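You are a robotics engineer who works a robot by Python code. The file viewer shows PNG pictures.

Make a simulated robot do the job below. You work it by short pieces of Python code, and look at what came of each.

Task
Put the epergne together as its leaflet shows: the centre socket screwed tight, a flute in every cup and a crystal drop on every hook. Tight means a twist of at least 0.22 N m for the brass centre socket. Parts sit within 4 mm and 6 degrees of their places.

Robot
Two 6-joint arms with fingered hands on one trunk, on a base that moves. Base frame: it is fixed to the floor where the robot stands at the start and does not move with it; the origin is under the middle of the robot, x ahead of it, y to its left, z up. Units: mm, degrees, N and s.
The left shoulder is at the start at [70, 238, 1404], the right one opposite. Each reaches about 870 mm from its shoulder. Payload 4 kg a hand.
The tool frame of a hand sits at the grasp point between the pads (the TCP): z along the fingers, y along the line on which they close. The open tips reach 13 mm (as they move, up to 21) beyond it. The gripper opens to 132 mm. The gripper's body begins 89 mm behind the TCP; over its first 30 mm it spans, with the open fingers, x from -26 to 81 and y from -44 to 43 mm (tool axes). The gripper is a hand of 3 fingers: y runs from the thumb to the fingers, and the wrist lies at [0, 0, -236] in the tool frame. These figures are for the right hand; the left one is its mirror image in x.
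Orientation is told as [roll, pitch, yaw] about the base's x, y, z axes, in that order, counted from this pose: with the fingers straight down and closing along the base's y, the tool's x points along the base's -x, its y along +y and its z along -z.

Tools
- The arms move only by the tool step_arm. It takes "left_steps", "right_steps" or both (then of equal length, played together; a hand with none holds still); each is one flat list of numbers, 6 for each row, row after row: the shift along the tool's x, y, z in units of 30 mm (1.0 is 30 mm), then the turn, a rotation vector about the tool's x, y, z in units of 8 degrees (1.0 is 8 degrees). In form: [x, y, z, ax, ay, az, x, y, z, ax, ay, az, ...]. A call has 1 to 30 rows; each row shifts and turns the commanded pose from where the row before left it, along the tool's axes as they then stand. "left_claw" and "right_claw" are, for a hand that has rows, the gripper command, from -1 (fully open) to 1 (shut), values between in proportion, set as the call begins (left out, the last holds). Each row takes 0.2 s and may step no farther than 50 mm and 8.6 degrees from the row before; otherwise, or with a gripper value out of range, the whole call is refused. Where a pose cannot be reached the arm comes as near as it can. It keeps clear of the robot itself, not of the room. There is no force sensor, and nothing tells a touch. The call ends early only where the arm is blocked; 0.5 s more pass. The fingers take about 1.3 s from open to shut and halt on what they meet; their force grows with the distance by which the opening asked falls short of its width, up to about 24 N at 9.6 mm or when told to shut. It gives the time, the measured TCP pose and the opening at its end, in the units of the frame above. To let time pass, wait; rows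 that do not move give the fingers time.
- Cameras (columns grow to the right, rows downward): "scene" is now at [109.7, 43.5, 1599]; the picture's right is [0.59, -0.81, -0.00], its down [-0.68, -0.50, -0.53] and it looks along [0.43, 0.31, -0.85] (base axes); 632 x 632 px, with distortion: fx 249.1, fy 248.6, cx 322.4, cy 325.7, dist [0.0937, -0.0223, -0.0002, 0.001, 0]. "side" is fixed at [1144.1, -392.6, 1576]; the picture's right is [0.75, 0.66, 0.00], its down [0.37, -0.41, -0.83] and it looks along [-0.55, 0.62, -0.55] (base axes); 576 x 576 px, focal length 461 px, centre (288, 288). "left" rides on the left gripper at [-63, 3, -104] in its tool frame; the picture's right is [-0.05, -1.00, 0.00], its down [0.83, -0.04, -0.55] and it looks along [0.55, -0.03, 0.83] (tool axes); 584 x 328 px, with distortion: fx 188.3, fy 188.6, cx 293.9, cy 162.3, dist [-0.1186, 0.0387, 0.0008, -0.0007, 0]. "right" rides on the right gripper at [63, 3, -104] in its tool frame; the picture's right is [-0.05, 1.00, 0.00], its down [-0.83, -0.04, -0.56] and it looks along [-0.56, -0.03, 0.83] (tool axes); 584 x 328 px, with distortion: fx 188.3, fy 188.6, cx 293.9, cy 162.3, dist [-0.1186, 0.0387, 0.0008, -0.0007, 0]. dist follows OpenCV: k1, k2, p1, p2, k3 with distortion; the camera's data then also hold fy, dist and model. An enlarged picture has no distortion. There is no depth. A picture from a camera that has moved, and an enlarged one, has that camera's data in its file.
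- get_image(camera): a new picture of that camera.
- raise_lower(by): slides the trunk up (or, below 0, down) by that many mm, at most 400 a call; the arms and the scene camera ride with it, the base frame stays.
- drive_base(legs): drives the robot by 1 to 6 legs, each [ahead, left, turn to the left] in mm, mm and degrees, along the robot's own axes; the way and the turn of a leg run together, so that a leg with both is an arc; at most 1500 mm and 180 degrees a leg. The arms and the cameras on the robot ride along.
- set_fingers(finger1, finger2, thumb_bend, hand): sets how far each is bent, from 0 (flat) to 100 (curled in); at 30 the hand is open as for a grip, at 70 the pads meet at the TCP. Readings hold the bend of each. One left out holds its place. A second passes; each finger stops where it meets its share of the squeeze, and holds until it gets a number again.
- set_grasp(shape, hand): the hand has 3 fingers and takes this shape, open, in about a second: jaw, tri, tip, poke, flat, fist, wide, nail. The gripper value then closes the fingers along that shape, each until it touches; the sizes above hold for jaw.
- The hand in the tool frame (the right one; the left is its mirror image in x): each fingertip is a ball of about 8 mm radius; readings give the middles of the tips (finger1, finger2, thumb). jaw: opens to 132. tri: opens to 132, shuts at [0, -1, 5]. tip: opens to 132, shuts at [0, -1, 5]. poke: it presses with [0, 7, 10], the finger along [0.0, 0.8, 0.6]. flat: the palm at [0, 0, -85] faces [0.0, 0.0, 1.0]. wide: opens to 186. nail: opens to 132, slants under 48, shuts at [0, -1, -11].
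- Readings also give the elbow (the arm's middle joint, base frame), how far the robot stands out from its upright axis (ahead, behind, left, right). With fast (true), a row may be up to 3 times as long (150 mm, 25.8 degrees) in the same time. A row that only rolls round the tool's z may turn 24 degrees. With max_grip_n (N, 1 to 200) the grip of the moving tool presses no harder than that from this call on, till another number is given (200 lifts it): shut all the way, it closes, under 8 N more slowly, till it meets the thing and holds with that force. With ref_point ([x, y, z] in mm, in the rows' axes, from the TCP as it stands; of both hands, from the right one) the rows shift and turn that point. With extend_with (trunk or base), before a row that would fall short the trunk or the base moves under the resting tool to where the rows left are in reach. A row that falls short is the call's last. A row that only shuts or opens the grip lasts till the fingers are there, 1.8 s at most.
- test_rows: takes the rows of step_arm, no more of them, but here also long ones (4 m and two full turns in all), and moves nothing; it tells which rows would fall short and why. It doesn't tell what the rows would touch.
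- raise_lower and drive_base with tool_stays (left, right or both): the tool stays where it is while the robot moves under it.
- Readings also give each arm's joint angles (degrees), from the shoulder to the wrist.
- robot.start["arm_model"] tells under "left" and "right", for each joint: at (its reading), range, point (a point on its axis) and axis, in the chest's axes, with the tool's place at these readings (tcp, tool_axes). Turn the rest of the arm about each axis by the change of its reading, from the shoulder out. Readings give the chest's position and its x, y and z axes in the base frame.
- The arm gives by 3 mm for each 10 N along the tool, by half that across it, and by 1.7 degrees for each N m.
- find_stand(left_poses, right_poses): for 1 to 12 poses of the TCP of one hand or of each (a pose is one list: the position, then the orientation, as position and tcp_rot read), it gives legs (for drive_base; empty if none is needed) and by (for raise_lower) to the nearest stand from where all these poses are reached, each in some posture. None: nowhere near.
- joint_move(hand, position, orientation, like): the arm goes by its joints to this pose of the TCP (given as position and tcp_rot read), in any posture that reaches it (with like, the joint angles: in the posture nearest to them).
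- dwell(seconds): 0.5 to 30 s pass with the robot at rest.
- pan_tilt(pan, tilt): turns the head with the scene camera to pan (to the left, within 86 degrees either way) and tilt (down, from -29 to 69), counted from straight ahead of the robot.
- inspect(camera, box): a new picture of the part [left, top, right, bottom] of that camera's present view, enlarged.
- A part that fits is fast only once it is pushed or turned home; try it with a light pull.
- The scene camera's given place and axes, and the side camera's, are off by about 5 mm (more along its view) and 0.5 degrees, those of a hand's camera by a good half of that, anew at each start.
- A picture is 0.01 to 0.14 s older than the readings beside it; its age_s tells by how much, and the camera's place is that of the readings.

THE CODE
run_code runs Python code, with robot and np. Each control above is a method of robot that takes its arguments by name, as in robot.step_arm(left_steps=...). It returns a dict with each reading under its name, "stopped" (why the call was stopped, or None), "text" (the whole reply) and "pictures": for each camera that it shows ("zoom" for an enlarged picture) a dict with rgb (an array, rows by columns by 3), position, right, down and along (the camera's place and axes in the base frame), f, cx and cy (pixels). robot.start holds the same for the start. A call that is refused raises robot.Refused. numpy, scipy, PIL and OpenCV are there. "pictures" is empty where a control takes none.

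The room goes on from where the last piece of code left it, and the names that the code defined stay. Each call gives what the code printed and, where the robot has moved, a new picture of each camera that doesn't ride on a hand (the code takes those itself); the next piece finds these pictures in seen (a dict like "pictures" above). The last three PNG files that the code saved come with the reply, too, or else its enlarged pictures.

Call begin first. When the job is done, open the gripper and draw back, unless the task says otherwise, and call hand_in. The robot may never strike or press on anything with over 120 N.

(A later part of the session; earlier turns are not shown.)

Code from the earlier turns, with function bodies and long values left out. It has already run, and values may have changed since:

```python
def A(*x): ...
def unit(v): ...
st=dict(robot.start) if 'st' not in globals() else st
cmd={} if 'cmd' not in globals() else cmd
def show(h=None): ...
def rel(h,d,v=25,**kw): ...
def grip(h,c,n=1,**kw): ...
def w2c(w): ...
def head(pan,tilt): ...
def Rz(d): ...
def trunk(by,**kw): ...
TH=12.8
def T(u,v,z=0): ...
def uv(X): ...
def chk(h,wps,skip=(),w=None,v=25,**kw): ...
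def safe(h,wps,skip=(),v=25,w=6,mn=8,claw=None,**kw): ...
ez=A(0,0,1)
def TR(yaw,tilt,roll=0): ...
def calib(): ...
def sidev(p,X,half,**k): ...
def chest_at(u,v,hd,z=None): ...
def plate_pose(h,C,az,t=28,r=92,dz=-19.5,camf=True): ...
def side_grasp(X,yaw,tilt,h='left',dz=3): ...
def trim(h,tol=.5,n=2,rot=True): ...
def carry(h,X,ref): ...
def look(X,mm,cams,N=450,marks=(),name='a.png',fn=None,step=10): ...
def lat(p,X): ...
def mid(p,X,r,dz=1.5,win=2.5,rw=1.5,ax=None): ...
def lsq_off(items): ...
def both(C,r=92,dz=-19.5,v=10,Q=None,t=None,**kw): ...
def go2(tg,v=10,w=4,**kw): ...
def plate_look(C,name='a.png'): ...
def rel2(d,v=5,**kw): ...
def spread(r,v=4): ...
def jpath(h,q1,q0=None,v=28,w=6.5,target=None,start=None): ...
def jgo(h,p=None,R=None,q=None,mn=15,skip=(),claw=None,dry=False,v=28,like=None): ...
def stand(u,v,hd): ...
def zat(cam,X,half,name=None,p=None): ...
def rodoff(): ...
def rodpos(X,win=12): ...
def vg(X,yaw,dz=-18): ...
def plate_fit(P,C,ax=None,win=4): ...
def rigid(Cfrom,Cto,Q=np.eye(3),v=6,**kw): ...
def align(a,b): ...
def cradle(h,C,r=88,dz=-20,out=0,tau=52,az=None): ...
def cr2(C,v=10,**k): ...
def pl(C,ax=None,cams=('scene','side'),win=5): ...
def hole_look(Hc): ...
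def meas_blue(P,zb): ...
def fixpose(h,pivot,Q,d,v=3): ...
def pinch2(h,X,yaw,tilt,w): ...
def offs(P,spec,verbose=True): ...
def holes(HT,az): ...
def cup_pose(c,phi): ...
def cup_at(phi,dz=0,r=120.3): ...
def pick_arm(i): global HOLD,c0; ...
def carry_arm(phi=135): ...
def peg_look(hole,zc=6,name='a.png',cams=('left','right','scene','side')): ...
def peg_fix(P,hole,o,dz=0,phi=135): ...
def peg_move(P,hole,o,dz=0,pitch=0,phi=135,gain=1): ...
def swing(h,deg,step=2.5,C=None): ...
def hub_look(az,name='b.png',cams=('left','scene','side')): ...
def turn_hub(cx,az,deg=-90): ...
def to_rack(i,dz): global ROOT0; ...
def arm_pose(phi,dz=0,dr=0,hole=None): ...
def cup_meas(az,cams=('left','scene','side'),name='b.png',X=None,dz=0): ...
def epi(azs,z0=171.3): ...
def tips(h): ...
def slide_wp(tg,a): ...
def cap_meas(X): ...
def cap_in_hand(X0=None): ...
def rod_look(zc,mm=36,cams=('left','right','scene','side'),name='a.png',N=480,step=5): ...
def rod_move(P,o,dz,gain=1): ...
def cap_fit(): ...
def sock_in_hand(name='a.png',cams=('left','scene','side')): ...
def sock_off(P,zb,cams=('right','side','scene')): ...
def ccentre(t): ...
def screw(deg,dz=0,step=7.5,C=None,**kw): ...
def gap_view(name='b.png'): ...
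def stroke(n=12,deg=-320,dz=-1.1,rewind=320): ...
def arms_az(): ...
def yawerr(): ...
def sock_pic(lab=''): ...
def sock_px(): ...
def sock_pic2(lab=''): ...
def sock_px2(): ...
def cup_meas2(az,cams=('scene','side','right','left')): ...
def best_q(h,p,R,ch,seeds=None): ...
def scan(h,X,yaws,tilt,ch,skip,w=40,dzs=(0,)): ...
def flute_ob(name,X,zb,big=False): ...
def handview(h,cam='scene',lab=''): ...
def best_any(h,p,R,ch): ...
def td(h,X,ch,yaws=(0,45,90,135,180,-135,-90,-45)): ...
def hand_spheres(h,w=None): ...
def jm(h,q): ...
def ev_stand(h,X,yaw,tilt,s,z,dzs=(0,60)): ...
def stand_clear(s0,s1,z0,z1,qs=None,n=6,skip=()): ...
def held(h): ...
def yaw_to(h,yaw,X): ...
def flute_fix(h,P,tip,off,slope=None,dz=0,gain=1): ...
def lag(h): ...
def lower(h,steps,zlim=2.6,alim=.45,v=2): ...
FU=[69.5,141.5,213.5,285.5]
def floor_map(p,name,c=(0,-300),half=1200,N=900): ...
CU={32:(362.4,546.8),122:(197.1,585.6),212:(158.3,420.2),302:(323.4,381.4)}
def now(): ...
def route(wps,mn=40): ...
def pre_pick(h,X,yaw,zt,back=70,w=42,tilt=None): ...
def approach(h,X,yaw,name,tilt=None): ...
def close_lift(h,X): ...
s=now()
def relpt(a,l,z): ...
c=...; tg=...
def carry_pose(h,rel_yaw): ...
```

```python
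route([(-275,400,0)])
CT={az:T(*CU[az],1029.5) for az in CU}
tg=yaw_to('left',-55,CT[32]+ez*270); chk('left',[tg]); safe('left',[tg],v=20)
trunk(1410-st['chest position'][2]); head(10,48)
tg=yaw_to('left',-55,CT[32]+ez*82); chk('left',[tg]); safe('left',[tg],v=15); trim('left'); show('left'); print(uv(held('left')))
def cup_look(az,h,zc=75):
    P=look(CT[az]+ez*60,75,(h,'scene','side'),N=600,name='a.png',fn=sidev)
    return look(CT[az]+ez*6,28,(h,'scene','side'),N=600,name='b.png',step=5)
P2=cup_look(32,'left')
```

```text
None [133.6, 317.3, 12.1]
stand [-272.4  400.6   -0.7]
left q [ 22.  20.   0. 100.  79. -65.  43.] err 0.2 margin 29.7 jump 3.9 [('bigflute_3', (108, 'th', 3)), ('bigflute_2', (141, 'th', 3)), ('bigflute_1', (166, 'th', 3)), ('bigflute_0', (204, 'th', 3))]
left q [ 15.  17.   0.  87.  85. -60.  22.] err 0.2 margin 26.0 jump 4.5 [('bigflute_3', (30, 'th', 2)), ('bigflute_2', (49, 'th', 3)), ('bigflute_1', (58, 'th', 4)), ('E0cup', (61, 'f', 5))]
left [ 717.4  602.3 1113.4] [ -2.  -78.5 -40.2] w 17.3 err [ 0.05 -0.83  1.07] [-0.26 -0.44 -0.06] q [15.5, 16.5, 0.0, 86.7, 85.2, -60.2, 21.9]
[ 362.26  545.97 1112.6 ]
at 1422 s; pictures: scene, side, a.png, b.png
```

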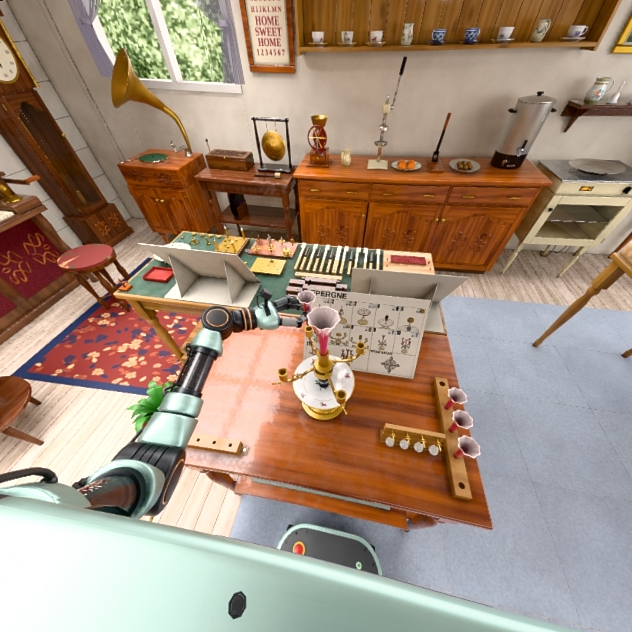

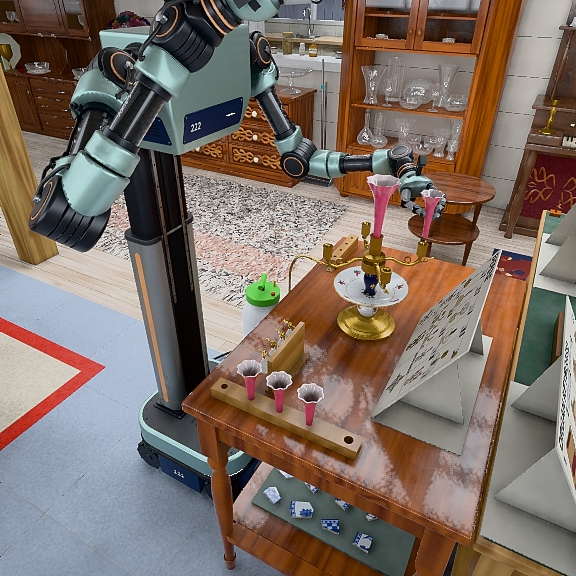

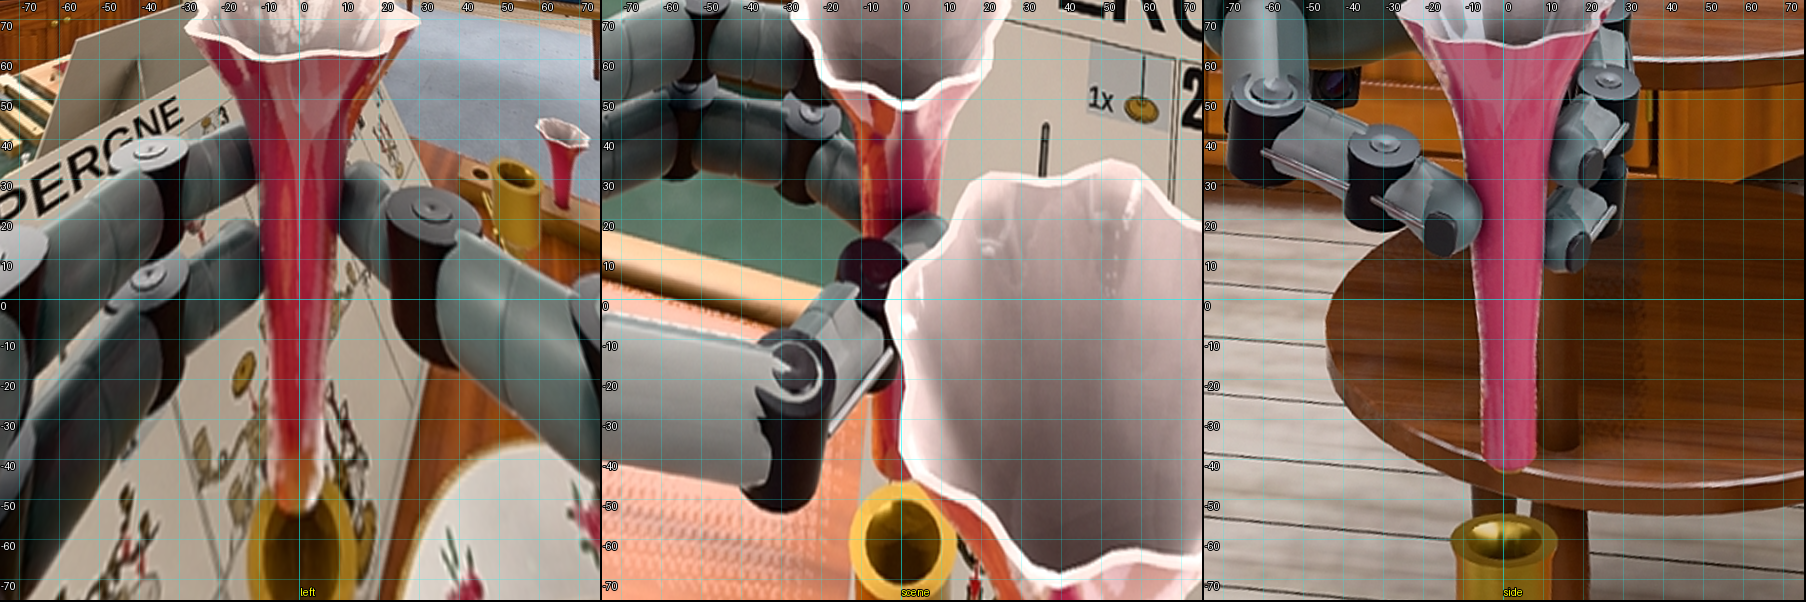

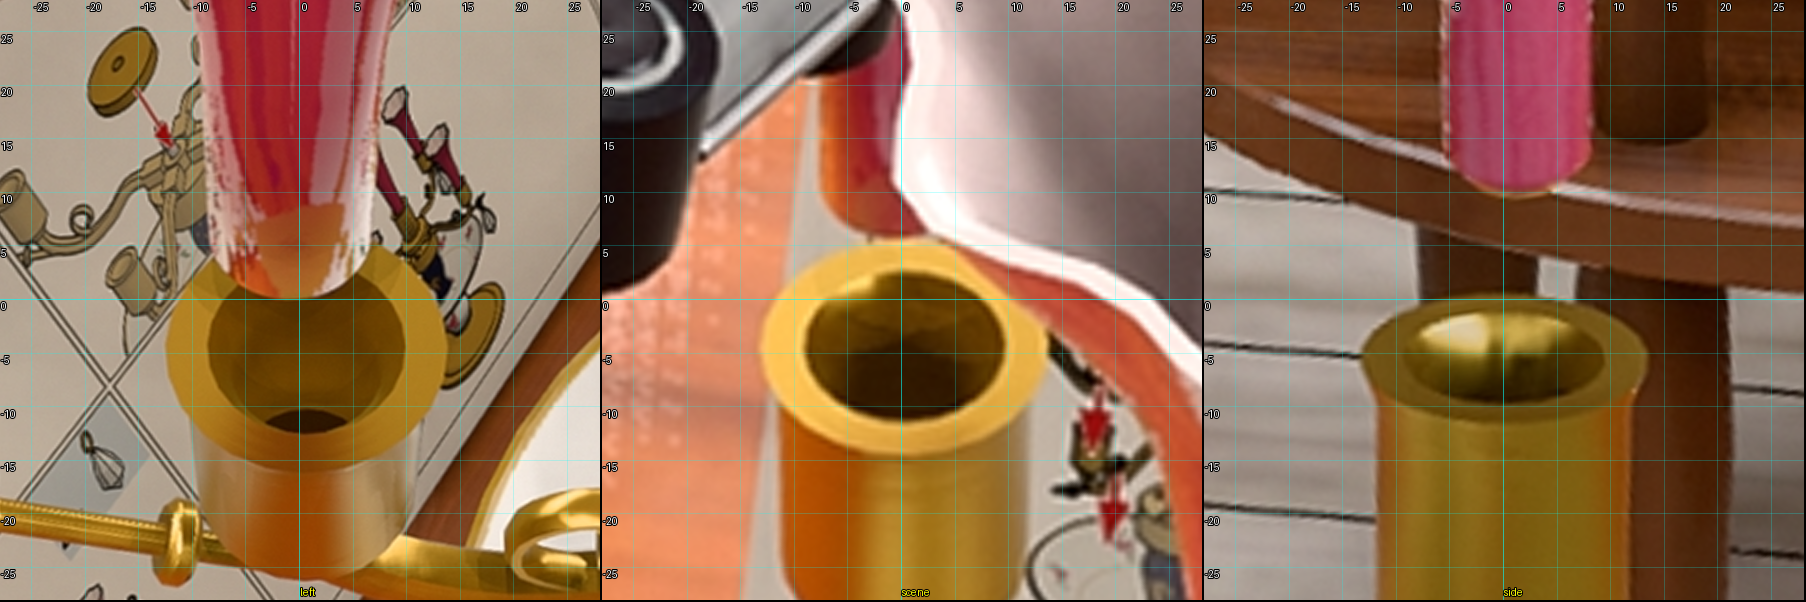

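```python
flute_fix('left',P2,CT[32]+ez*20,dict(left=-1.4,scene=-1.1,side=1.2),dict(left=.9,scene=-.6,side=-.8),dz=-16)
show('left'); print(uv(held('left')))
P2=cup_look(32,'left')
```

```text
lean -1.036053947279468 0.277066879697304 [-0.18  0.07 -0.17]
off 0.8976054675603464 1.3422300882959248 [-0.08  0.03 -0.08]
left [ 718.1  601.5 1097.7] [ -5.3 -77.4 -37.1] w 17.3 err [ 0.15 -0.08  1.32] [-0.15 -0.22 -0.19] q [15.6, 15.7, 0.0, 84.6, 84.5, -60.5, 20.8]
[ 362.74  545.04 1096.83]
at 1424 s; pictures: scene, side, a.png, b.png
```

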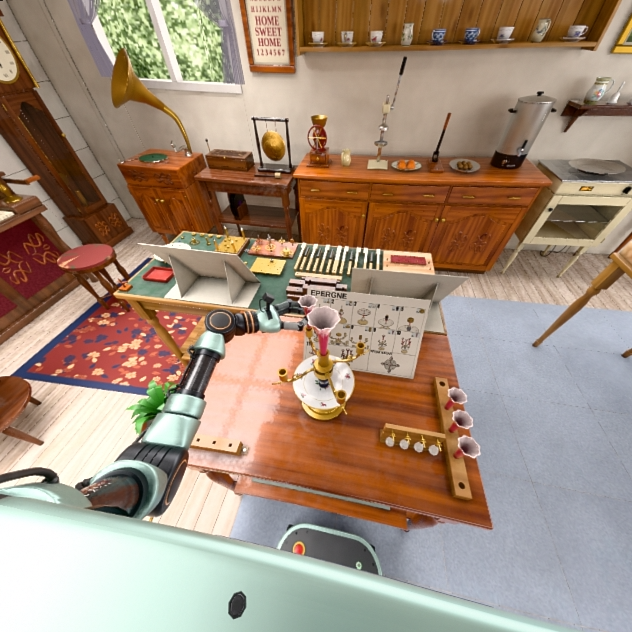

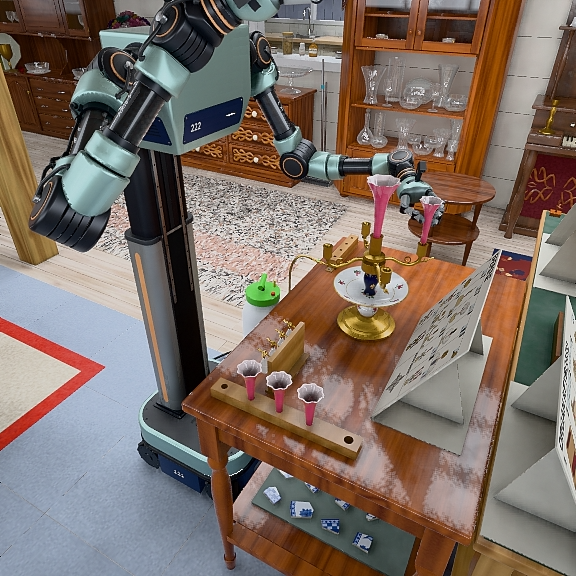

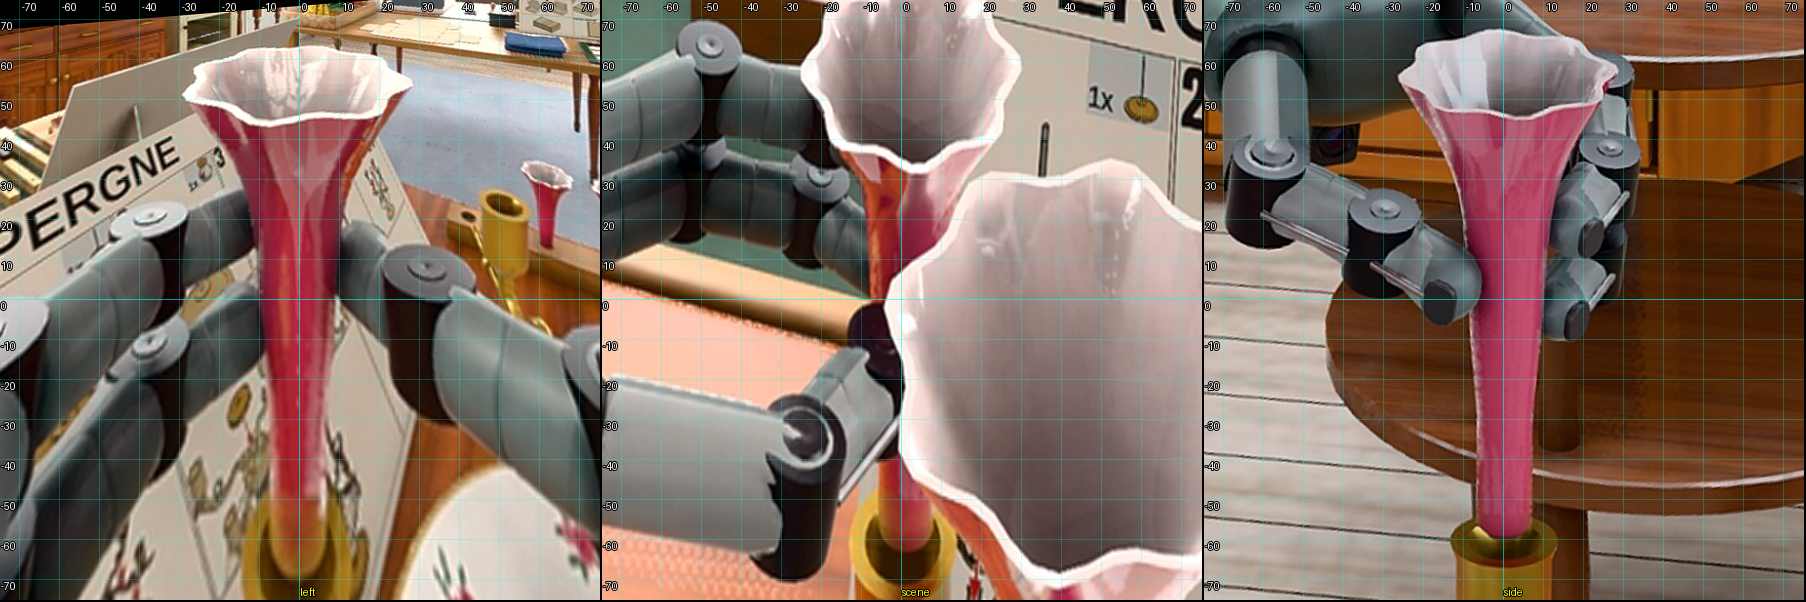

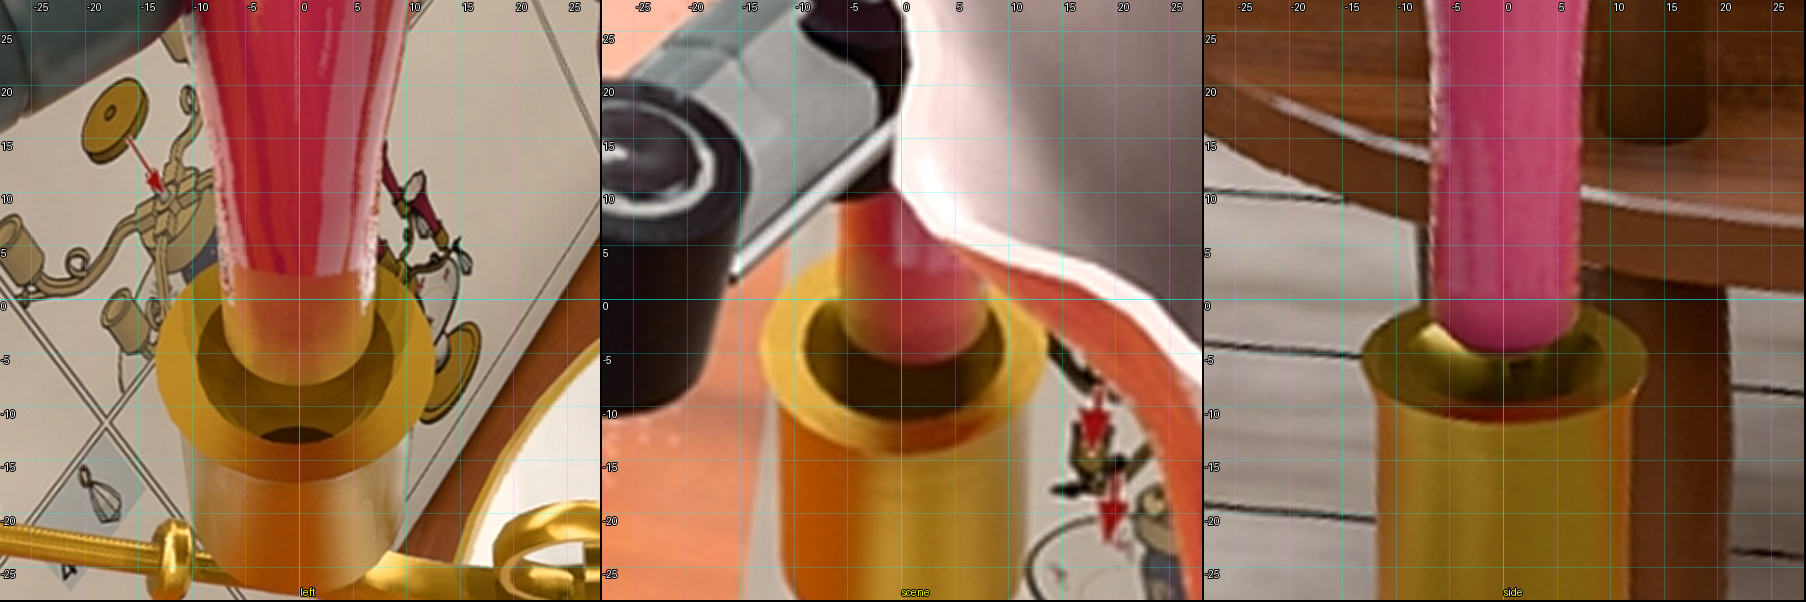

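```python
flute_fix('left',P2,CT[32]+ez*4,dict(left=.2,scene=.8,side=0),dz=-6)
print(lower('left',[7,6,4,2,2,2,2,2,2,2,2],zlim=3.3)); print(st['left_fingertips'])
P2=cup_look(32,'left')
```

```text
off 0.18263005068038402 -0.7620194479142482 [ 0.05 -0.02  0.04]
1082.9 1083.4 [ 0.7 -1.2  0.4] [-0.06 -0.08  0.  ]
1079.0 1077.4 [-0.2 -0.1  2.5] [ 0.1   0.17 -0.1 ]
1074.1 1073.4 [-0.4 -2.1  1.6] [ 0.11  0.04 -0.01]
1071.8 1071.4 [-0.4 -1.5  1.3] [ 0.09  0.05 -0.  ]
1070.3 1069.4 [ 0.1 -1.3  1.8] [ 0.14  0.15 -0.  ]
1068.8 1067.4 [-1.  -0.8  2.3] [ 0.14  0.15 -0.  ]
1066.8 1065.4 [-1.3 -1.   2.3] [ 0.05 -0.04 -0.01]
1066.6 1063.4 [-0.2 -1.3  4.1] [ 0.09 -0.07 -0.01]
True
[[-10.8, 16.2, 4.0], [11.7, 15.2, 4.6], [0.4, -16.5, 3.8]]
at 1432 s; pictures: scene, side, a.png, b.png
```

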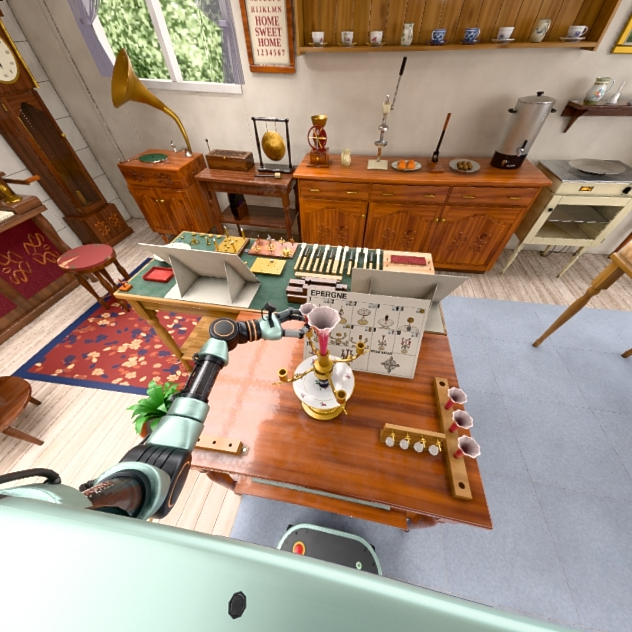

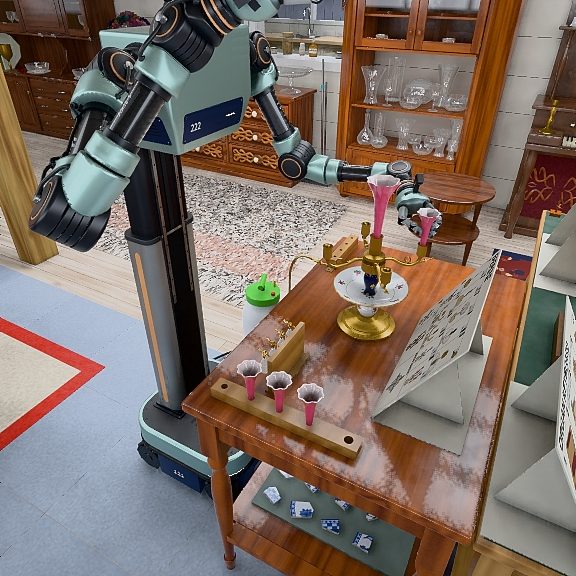

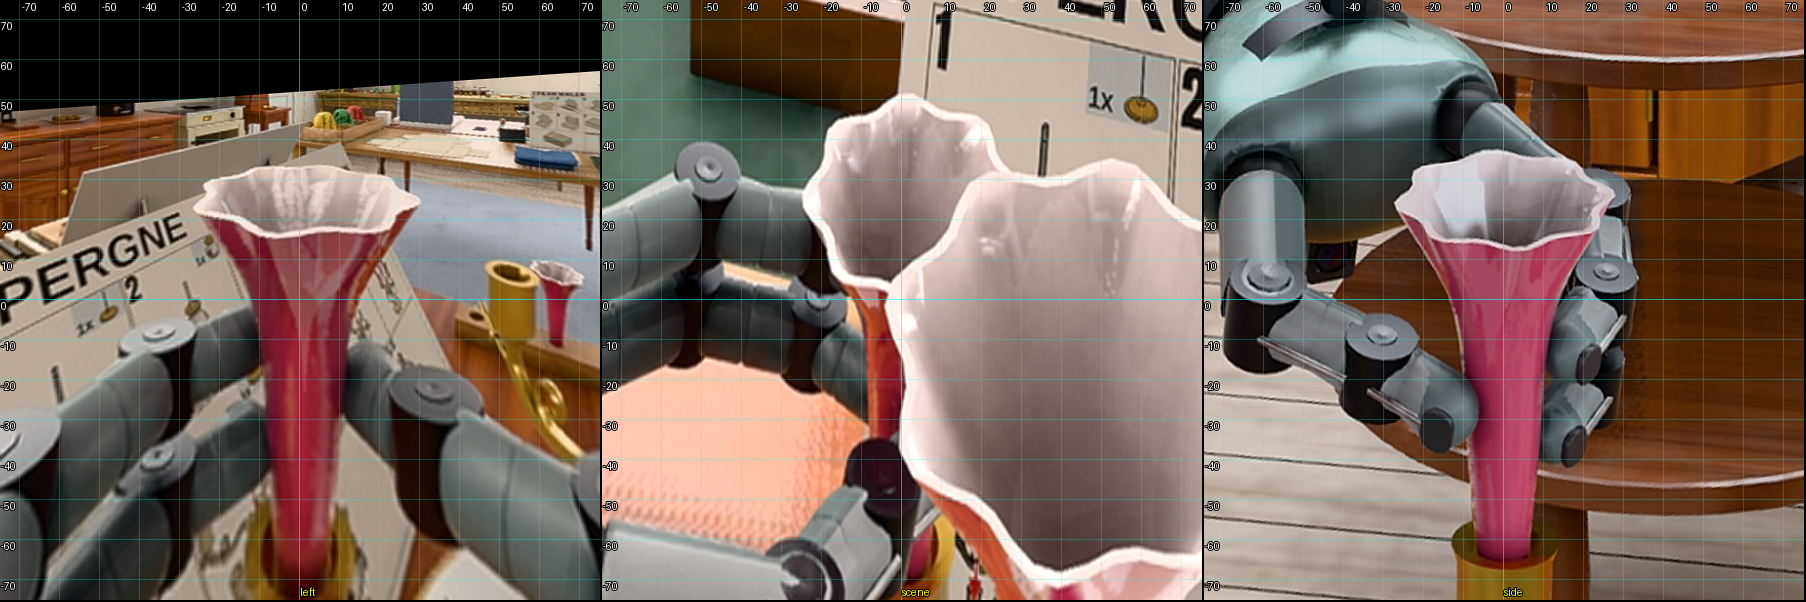

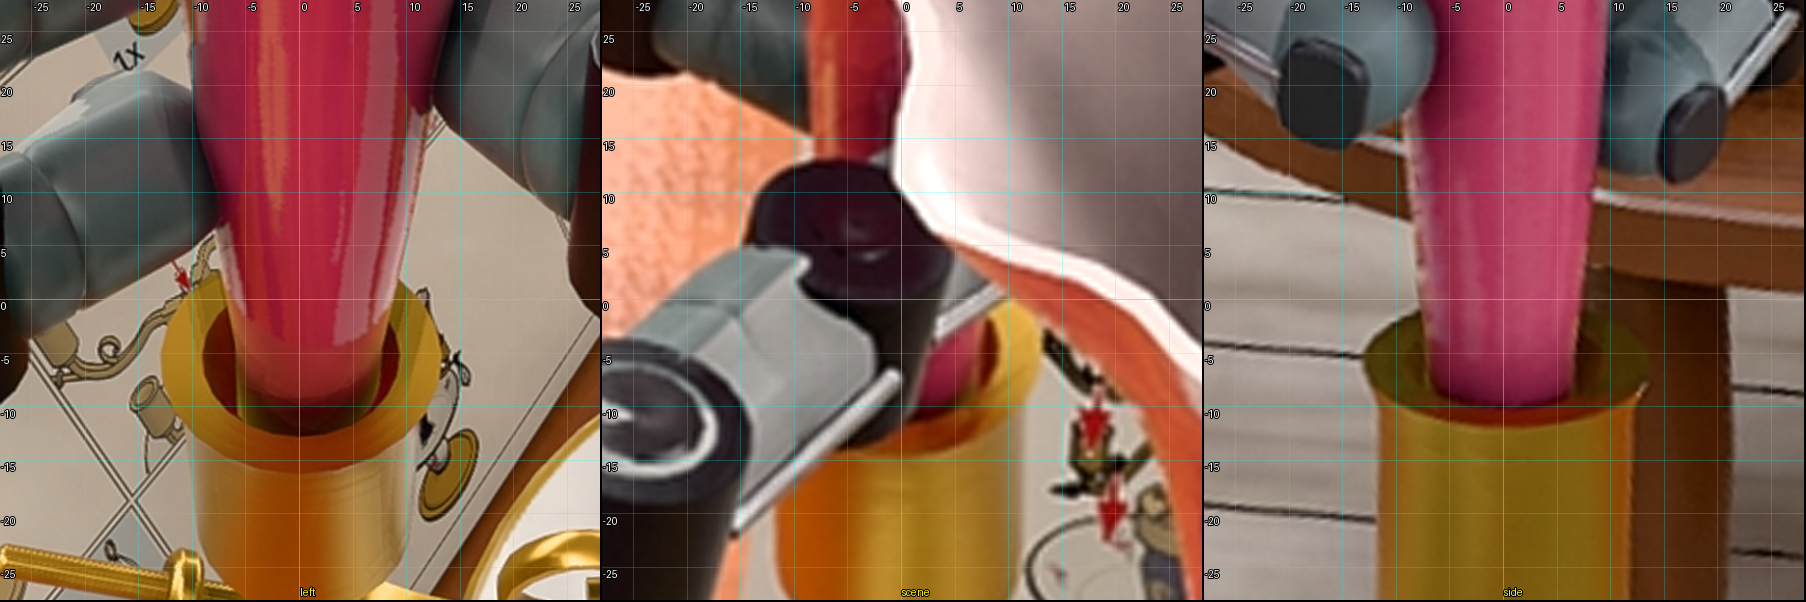

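```python
def release(h,az,up=2.5,back=65):
    rel(h,ez*up,v=2)
    grip(h,1,2,max_grip_n=4)
    grip(h,w2c(25),3); grip(h,w2c(42),3); print(st[h+'_width'])
    flute_ob('fl%d'%az,CT[az],1003.5)
    p,R=cmd[h]; b=unit(A(R[0,2],R[1,2],0))
    chk(h,[(p-b*back,None)],v=6)
    safe(h,[(p-b*back,None)],v=12,mn=3)
    return cup_look(az,h)
P2=release('left',32)
```

```text
42.6
left q [  9.  24.   0.  84.  97. -59.  13.] err 0.1 margin 24.6 jump 1.1 [('fl32_1', (5, 'f', 0)), ('fl32_0', (10, 'f', 0)), ('fl32_2', (11, 'f', 0)), ('E0cup', (19, 'f', 0))]
at 1438 s; pictures: scene, side, a.png, b.png
```

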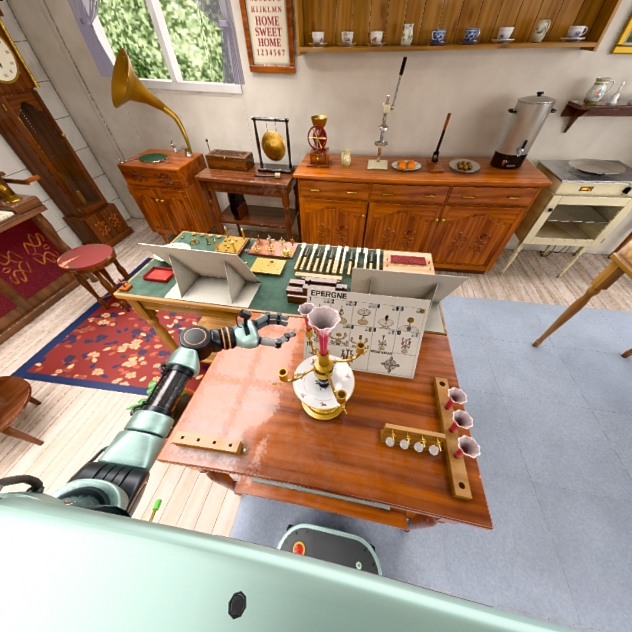

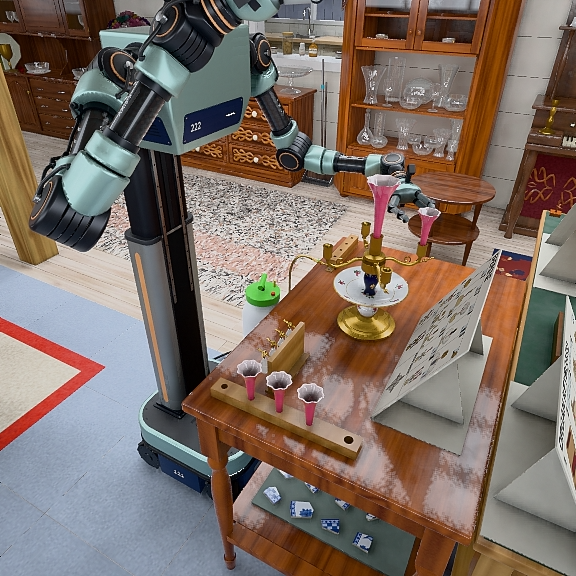

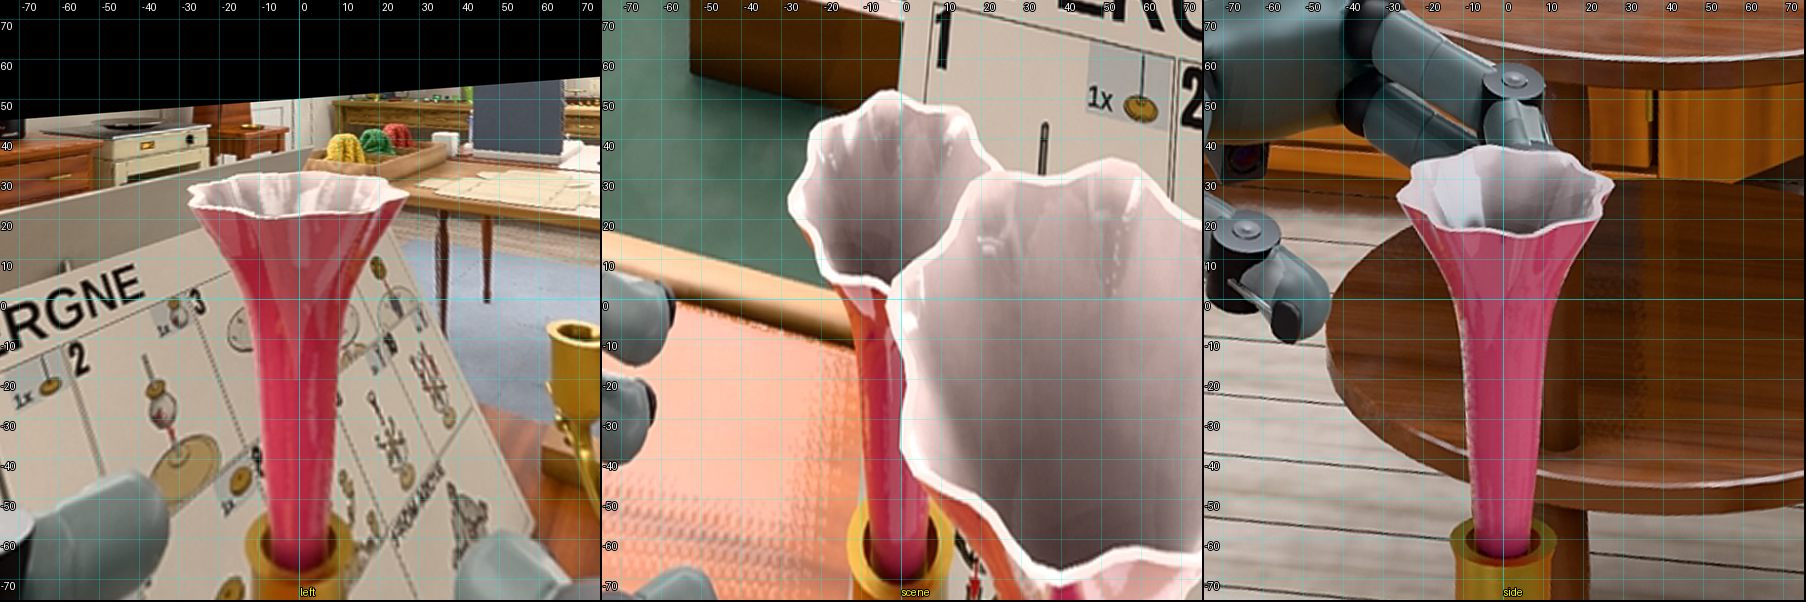

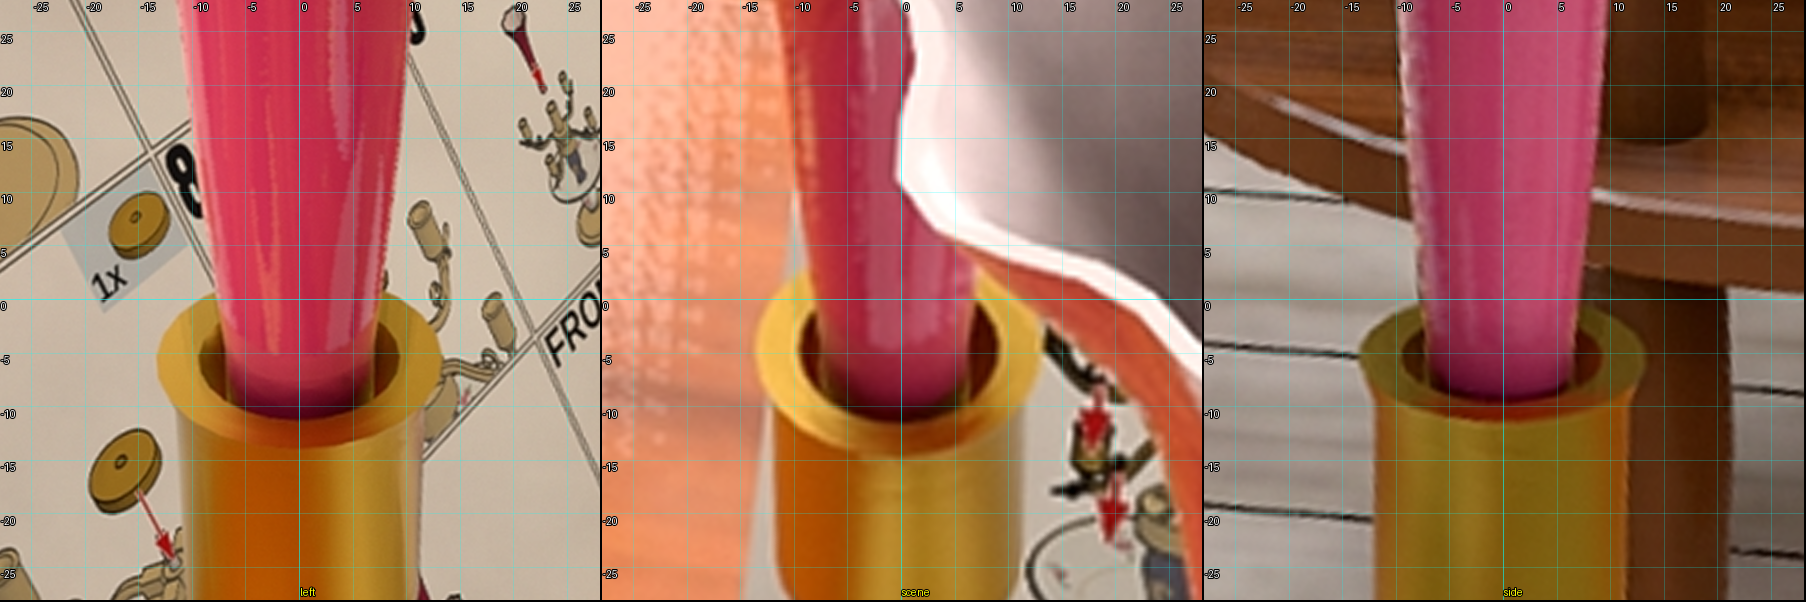

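```python
p,R=cmd['left']; b=unit(A(R[0,2],R[1,2],0))
safe('left',[(p-b*40+ez*30,None),(p-b*40+ez*170,None)],v=20,mn=30)
trunk(1480-st['chest position'][2])
carry_pose('left',-52)
route([(-350,-200,50),(-80,-420,85)])
route([(235,-335,85)])
X1=T(FU[1],74.6,844)
q2,k=pre_pick('left',X1,32,1290,back=75)
```

```text
left q [ 21.  31.   0.  99.  88. -61.  44.] err 0.0 margin 39.4 jump 6.3 [('bigflute_3', (129, 'th', 1)), ('bigflute_2', (163, 'th', 1)), ('fl32_2', (179, 'f', 3)), ('bigflute_1', (187, 'th', 1))]
None [508.6, -432.4, 98.0]
stand [ -72.8 -413.5   85.2]
None [788.9, -291.1, 98.0]
stand [ 231.8 -337.9   85.2]
q [-25.  15.   0. 102. 101. -49.  -8.] [-34.  29.   0. 102. 121. -46. -20.] 0.0004995197380256305
{'left': ('fluterack', (18, 'f', 0)), 'right': ('leaflet', (309, 'fore', 0))}
left [-34.  29.   0. 102. 121. -46. -20.] [  75.39   36.51 1033.7 ] (np.float64(0.1), np.float64(32.3), np.float64(4.0)) [('flute1_2', (126, 'f', 16)), ('drops', (148, 'f', 15)), ('flute1_1', (150, 'f', 16)), ('flute2_2', (164, 'th', 16))]
at 1456 s; pictures: scene, side
```

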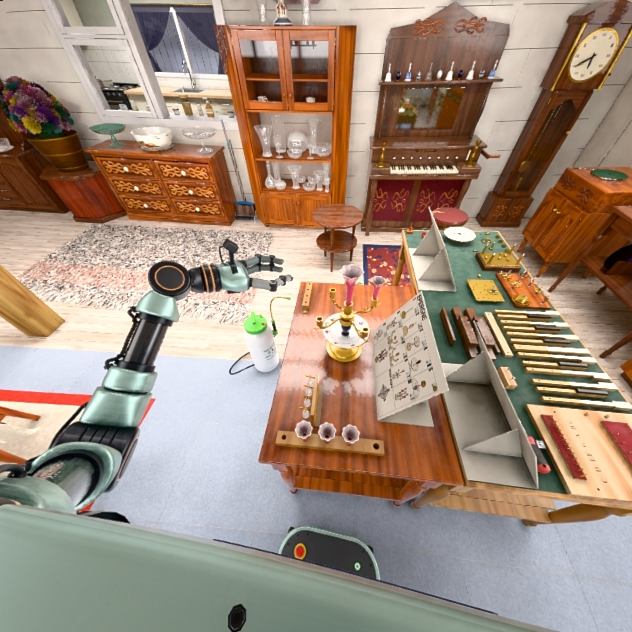

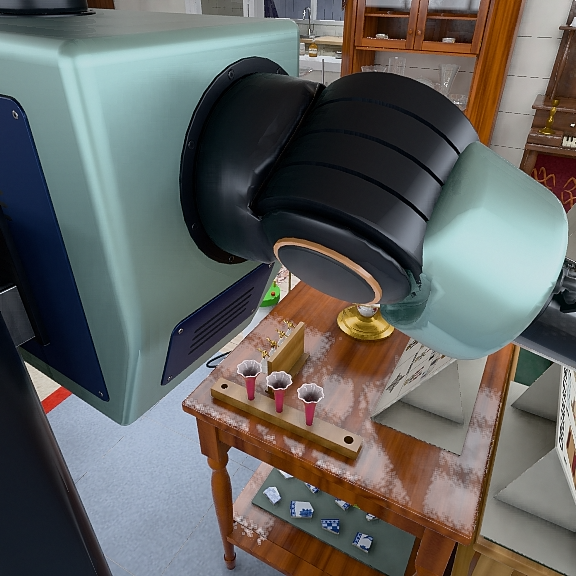

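```python
jgo('left',q=q2,claw=w2c(42),mn=40)
trunk(1298-st['chest position'][2]); head(10,52)
show('left'); print(uv(held('left')))
P=look(X1,65,('left','scene'),N=600,name='b.png',fn=sidev)
D0=T(138,144,860)
PD=look(D0,40,('left','scene'),N=800,name='a.png',step=5)
DP=[PD]
```

```text
left [552.8  39.4 853.9] [  0.  -77.8  45. ] w 42.4 err [-0.1  0.4 -0.4] [-0.07  0.07  0.1 ] q [-34.0, 28.7, 0.0, 103.0, 120.8, -45.1, -19.8]
[ 78.11  38.82 853.05]
at 1463 s; pictures: scene, side, b.png, a.png
```

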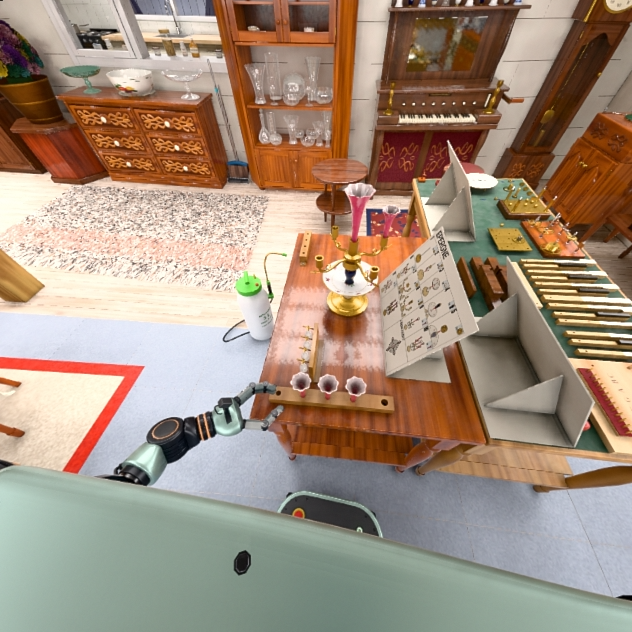

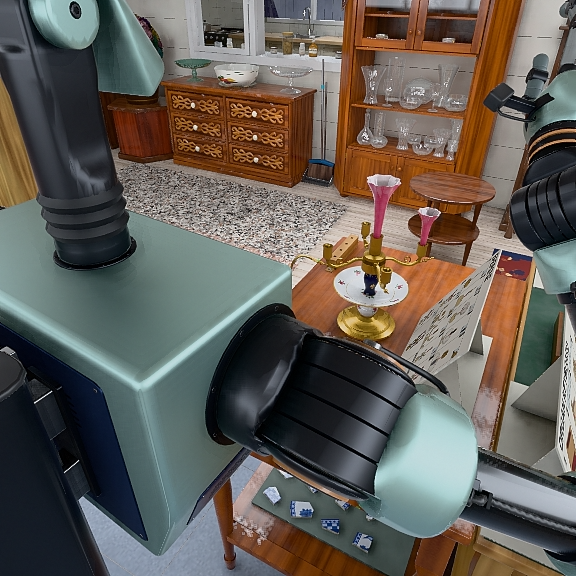

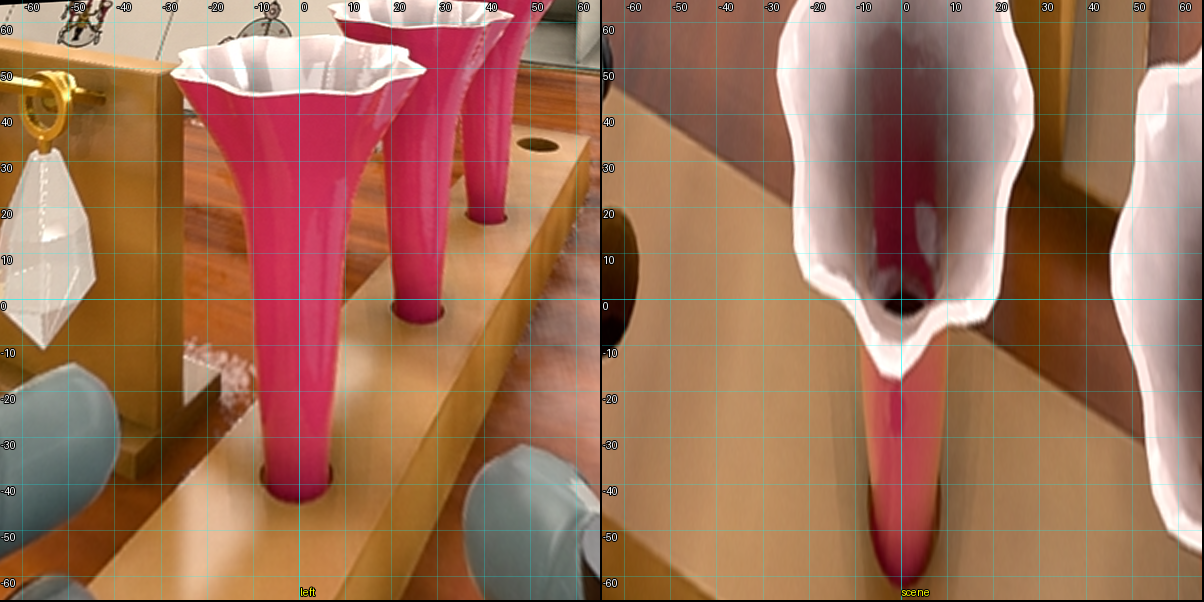

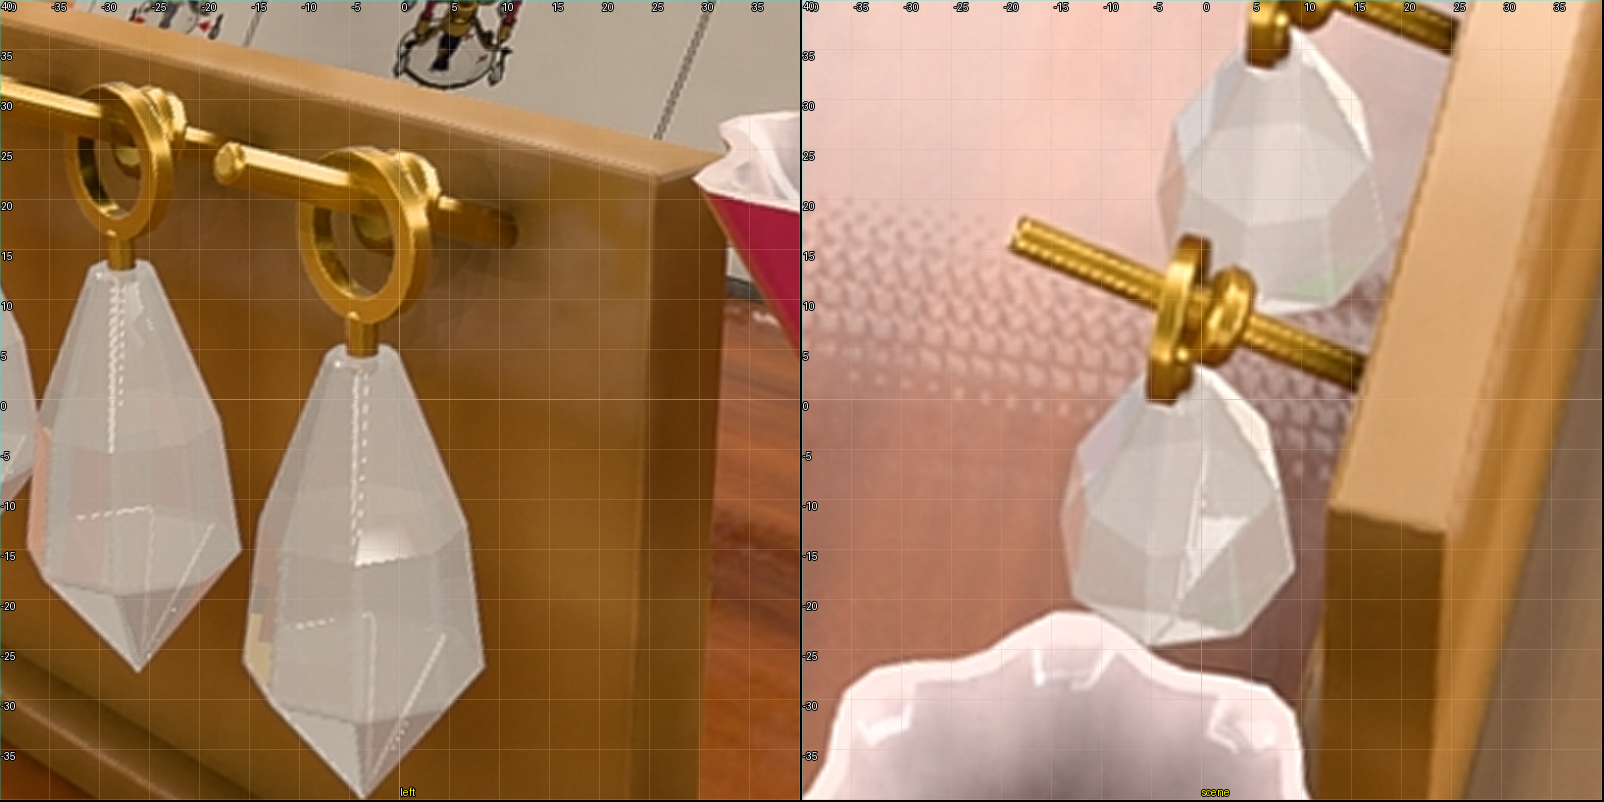

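```python
d,_=lsq_off([(lat(P['left'],X1),-.6),(lat(P['scene'],X1),.3)]); X1=X1+d; print(uv(X1))
X1a=X1+TR(32,90)[:,1]*1.0
P=approach('left',X1a,32,'flute1')
```

```text
[141.59  75.34 844.  ]
[('flute1_1', (7, 'f', 0)), ('flute1_0', (10, 'th', 0)), ('flute1_2', (12, 'f', 0)), ('drops', (17, 'f', 0)), ('fluterack', (19, 'f', 0))]
left [606.3  89.2 846.5] [  0.  -78.1  44.8] w 40.2 err [-0.3   0.12  1.67] [ 0.07 -0.07 -0.  ] q [-25.3, 14.8, 0.0, 100.1, 101.5, -49.1, -10.5]
[array([129.3, 101.6, 857.4]), array([126. ,  97.8, 833.1]), array([156.5,  50.7, 846.2])]
at 1467 s; pictures: scene, side, b.png
```

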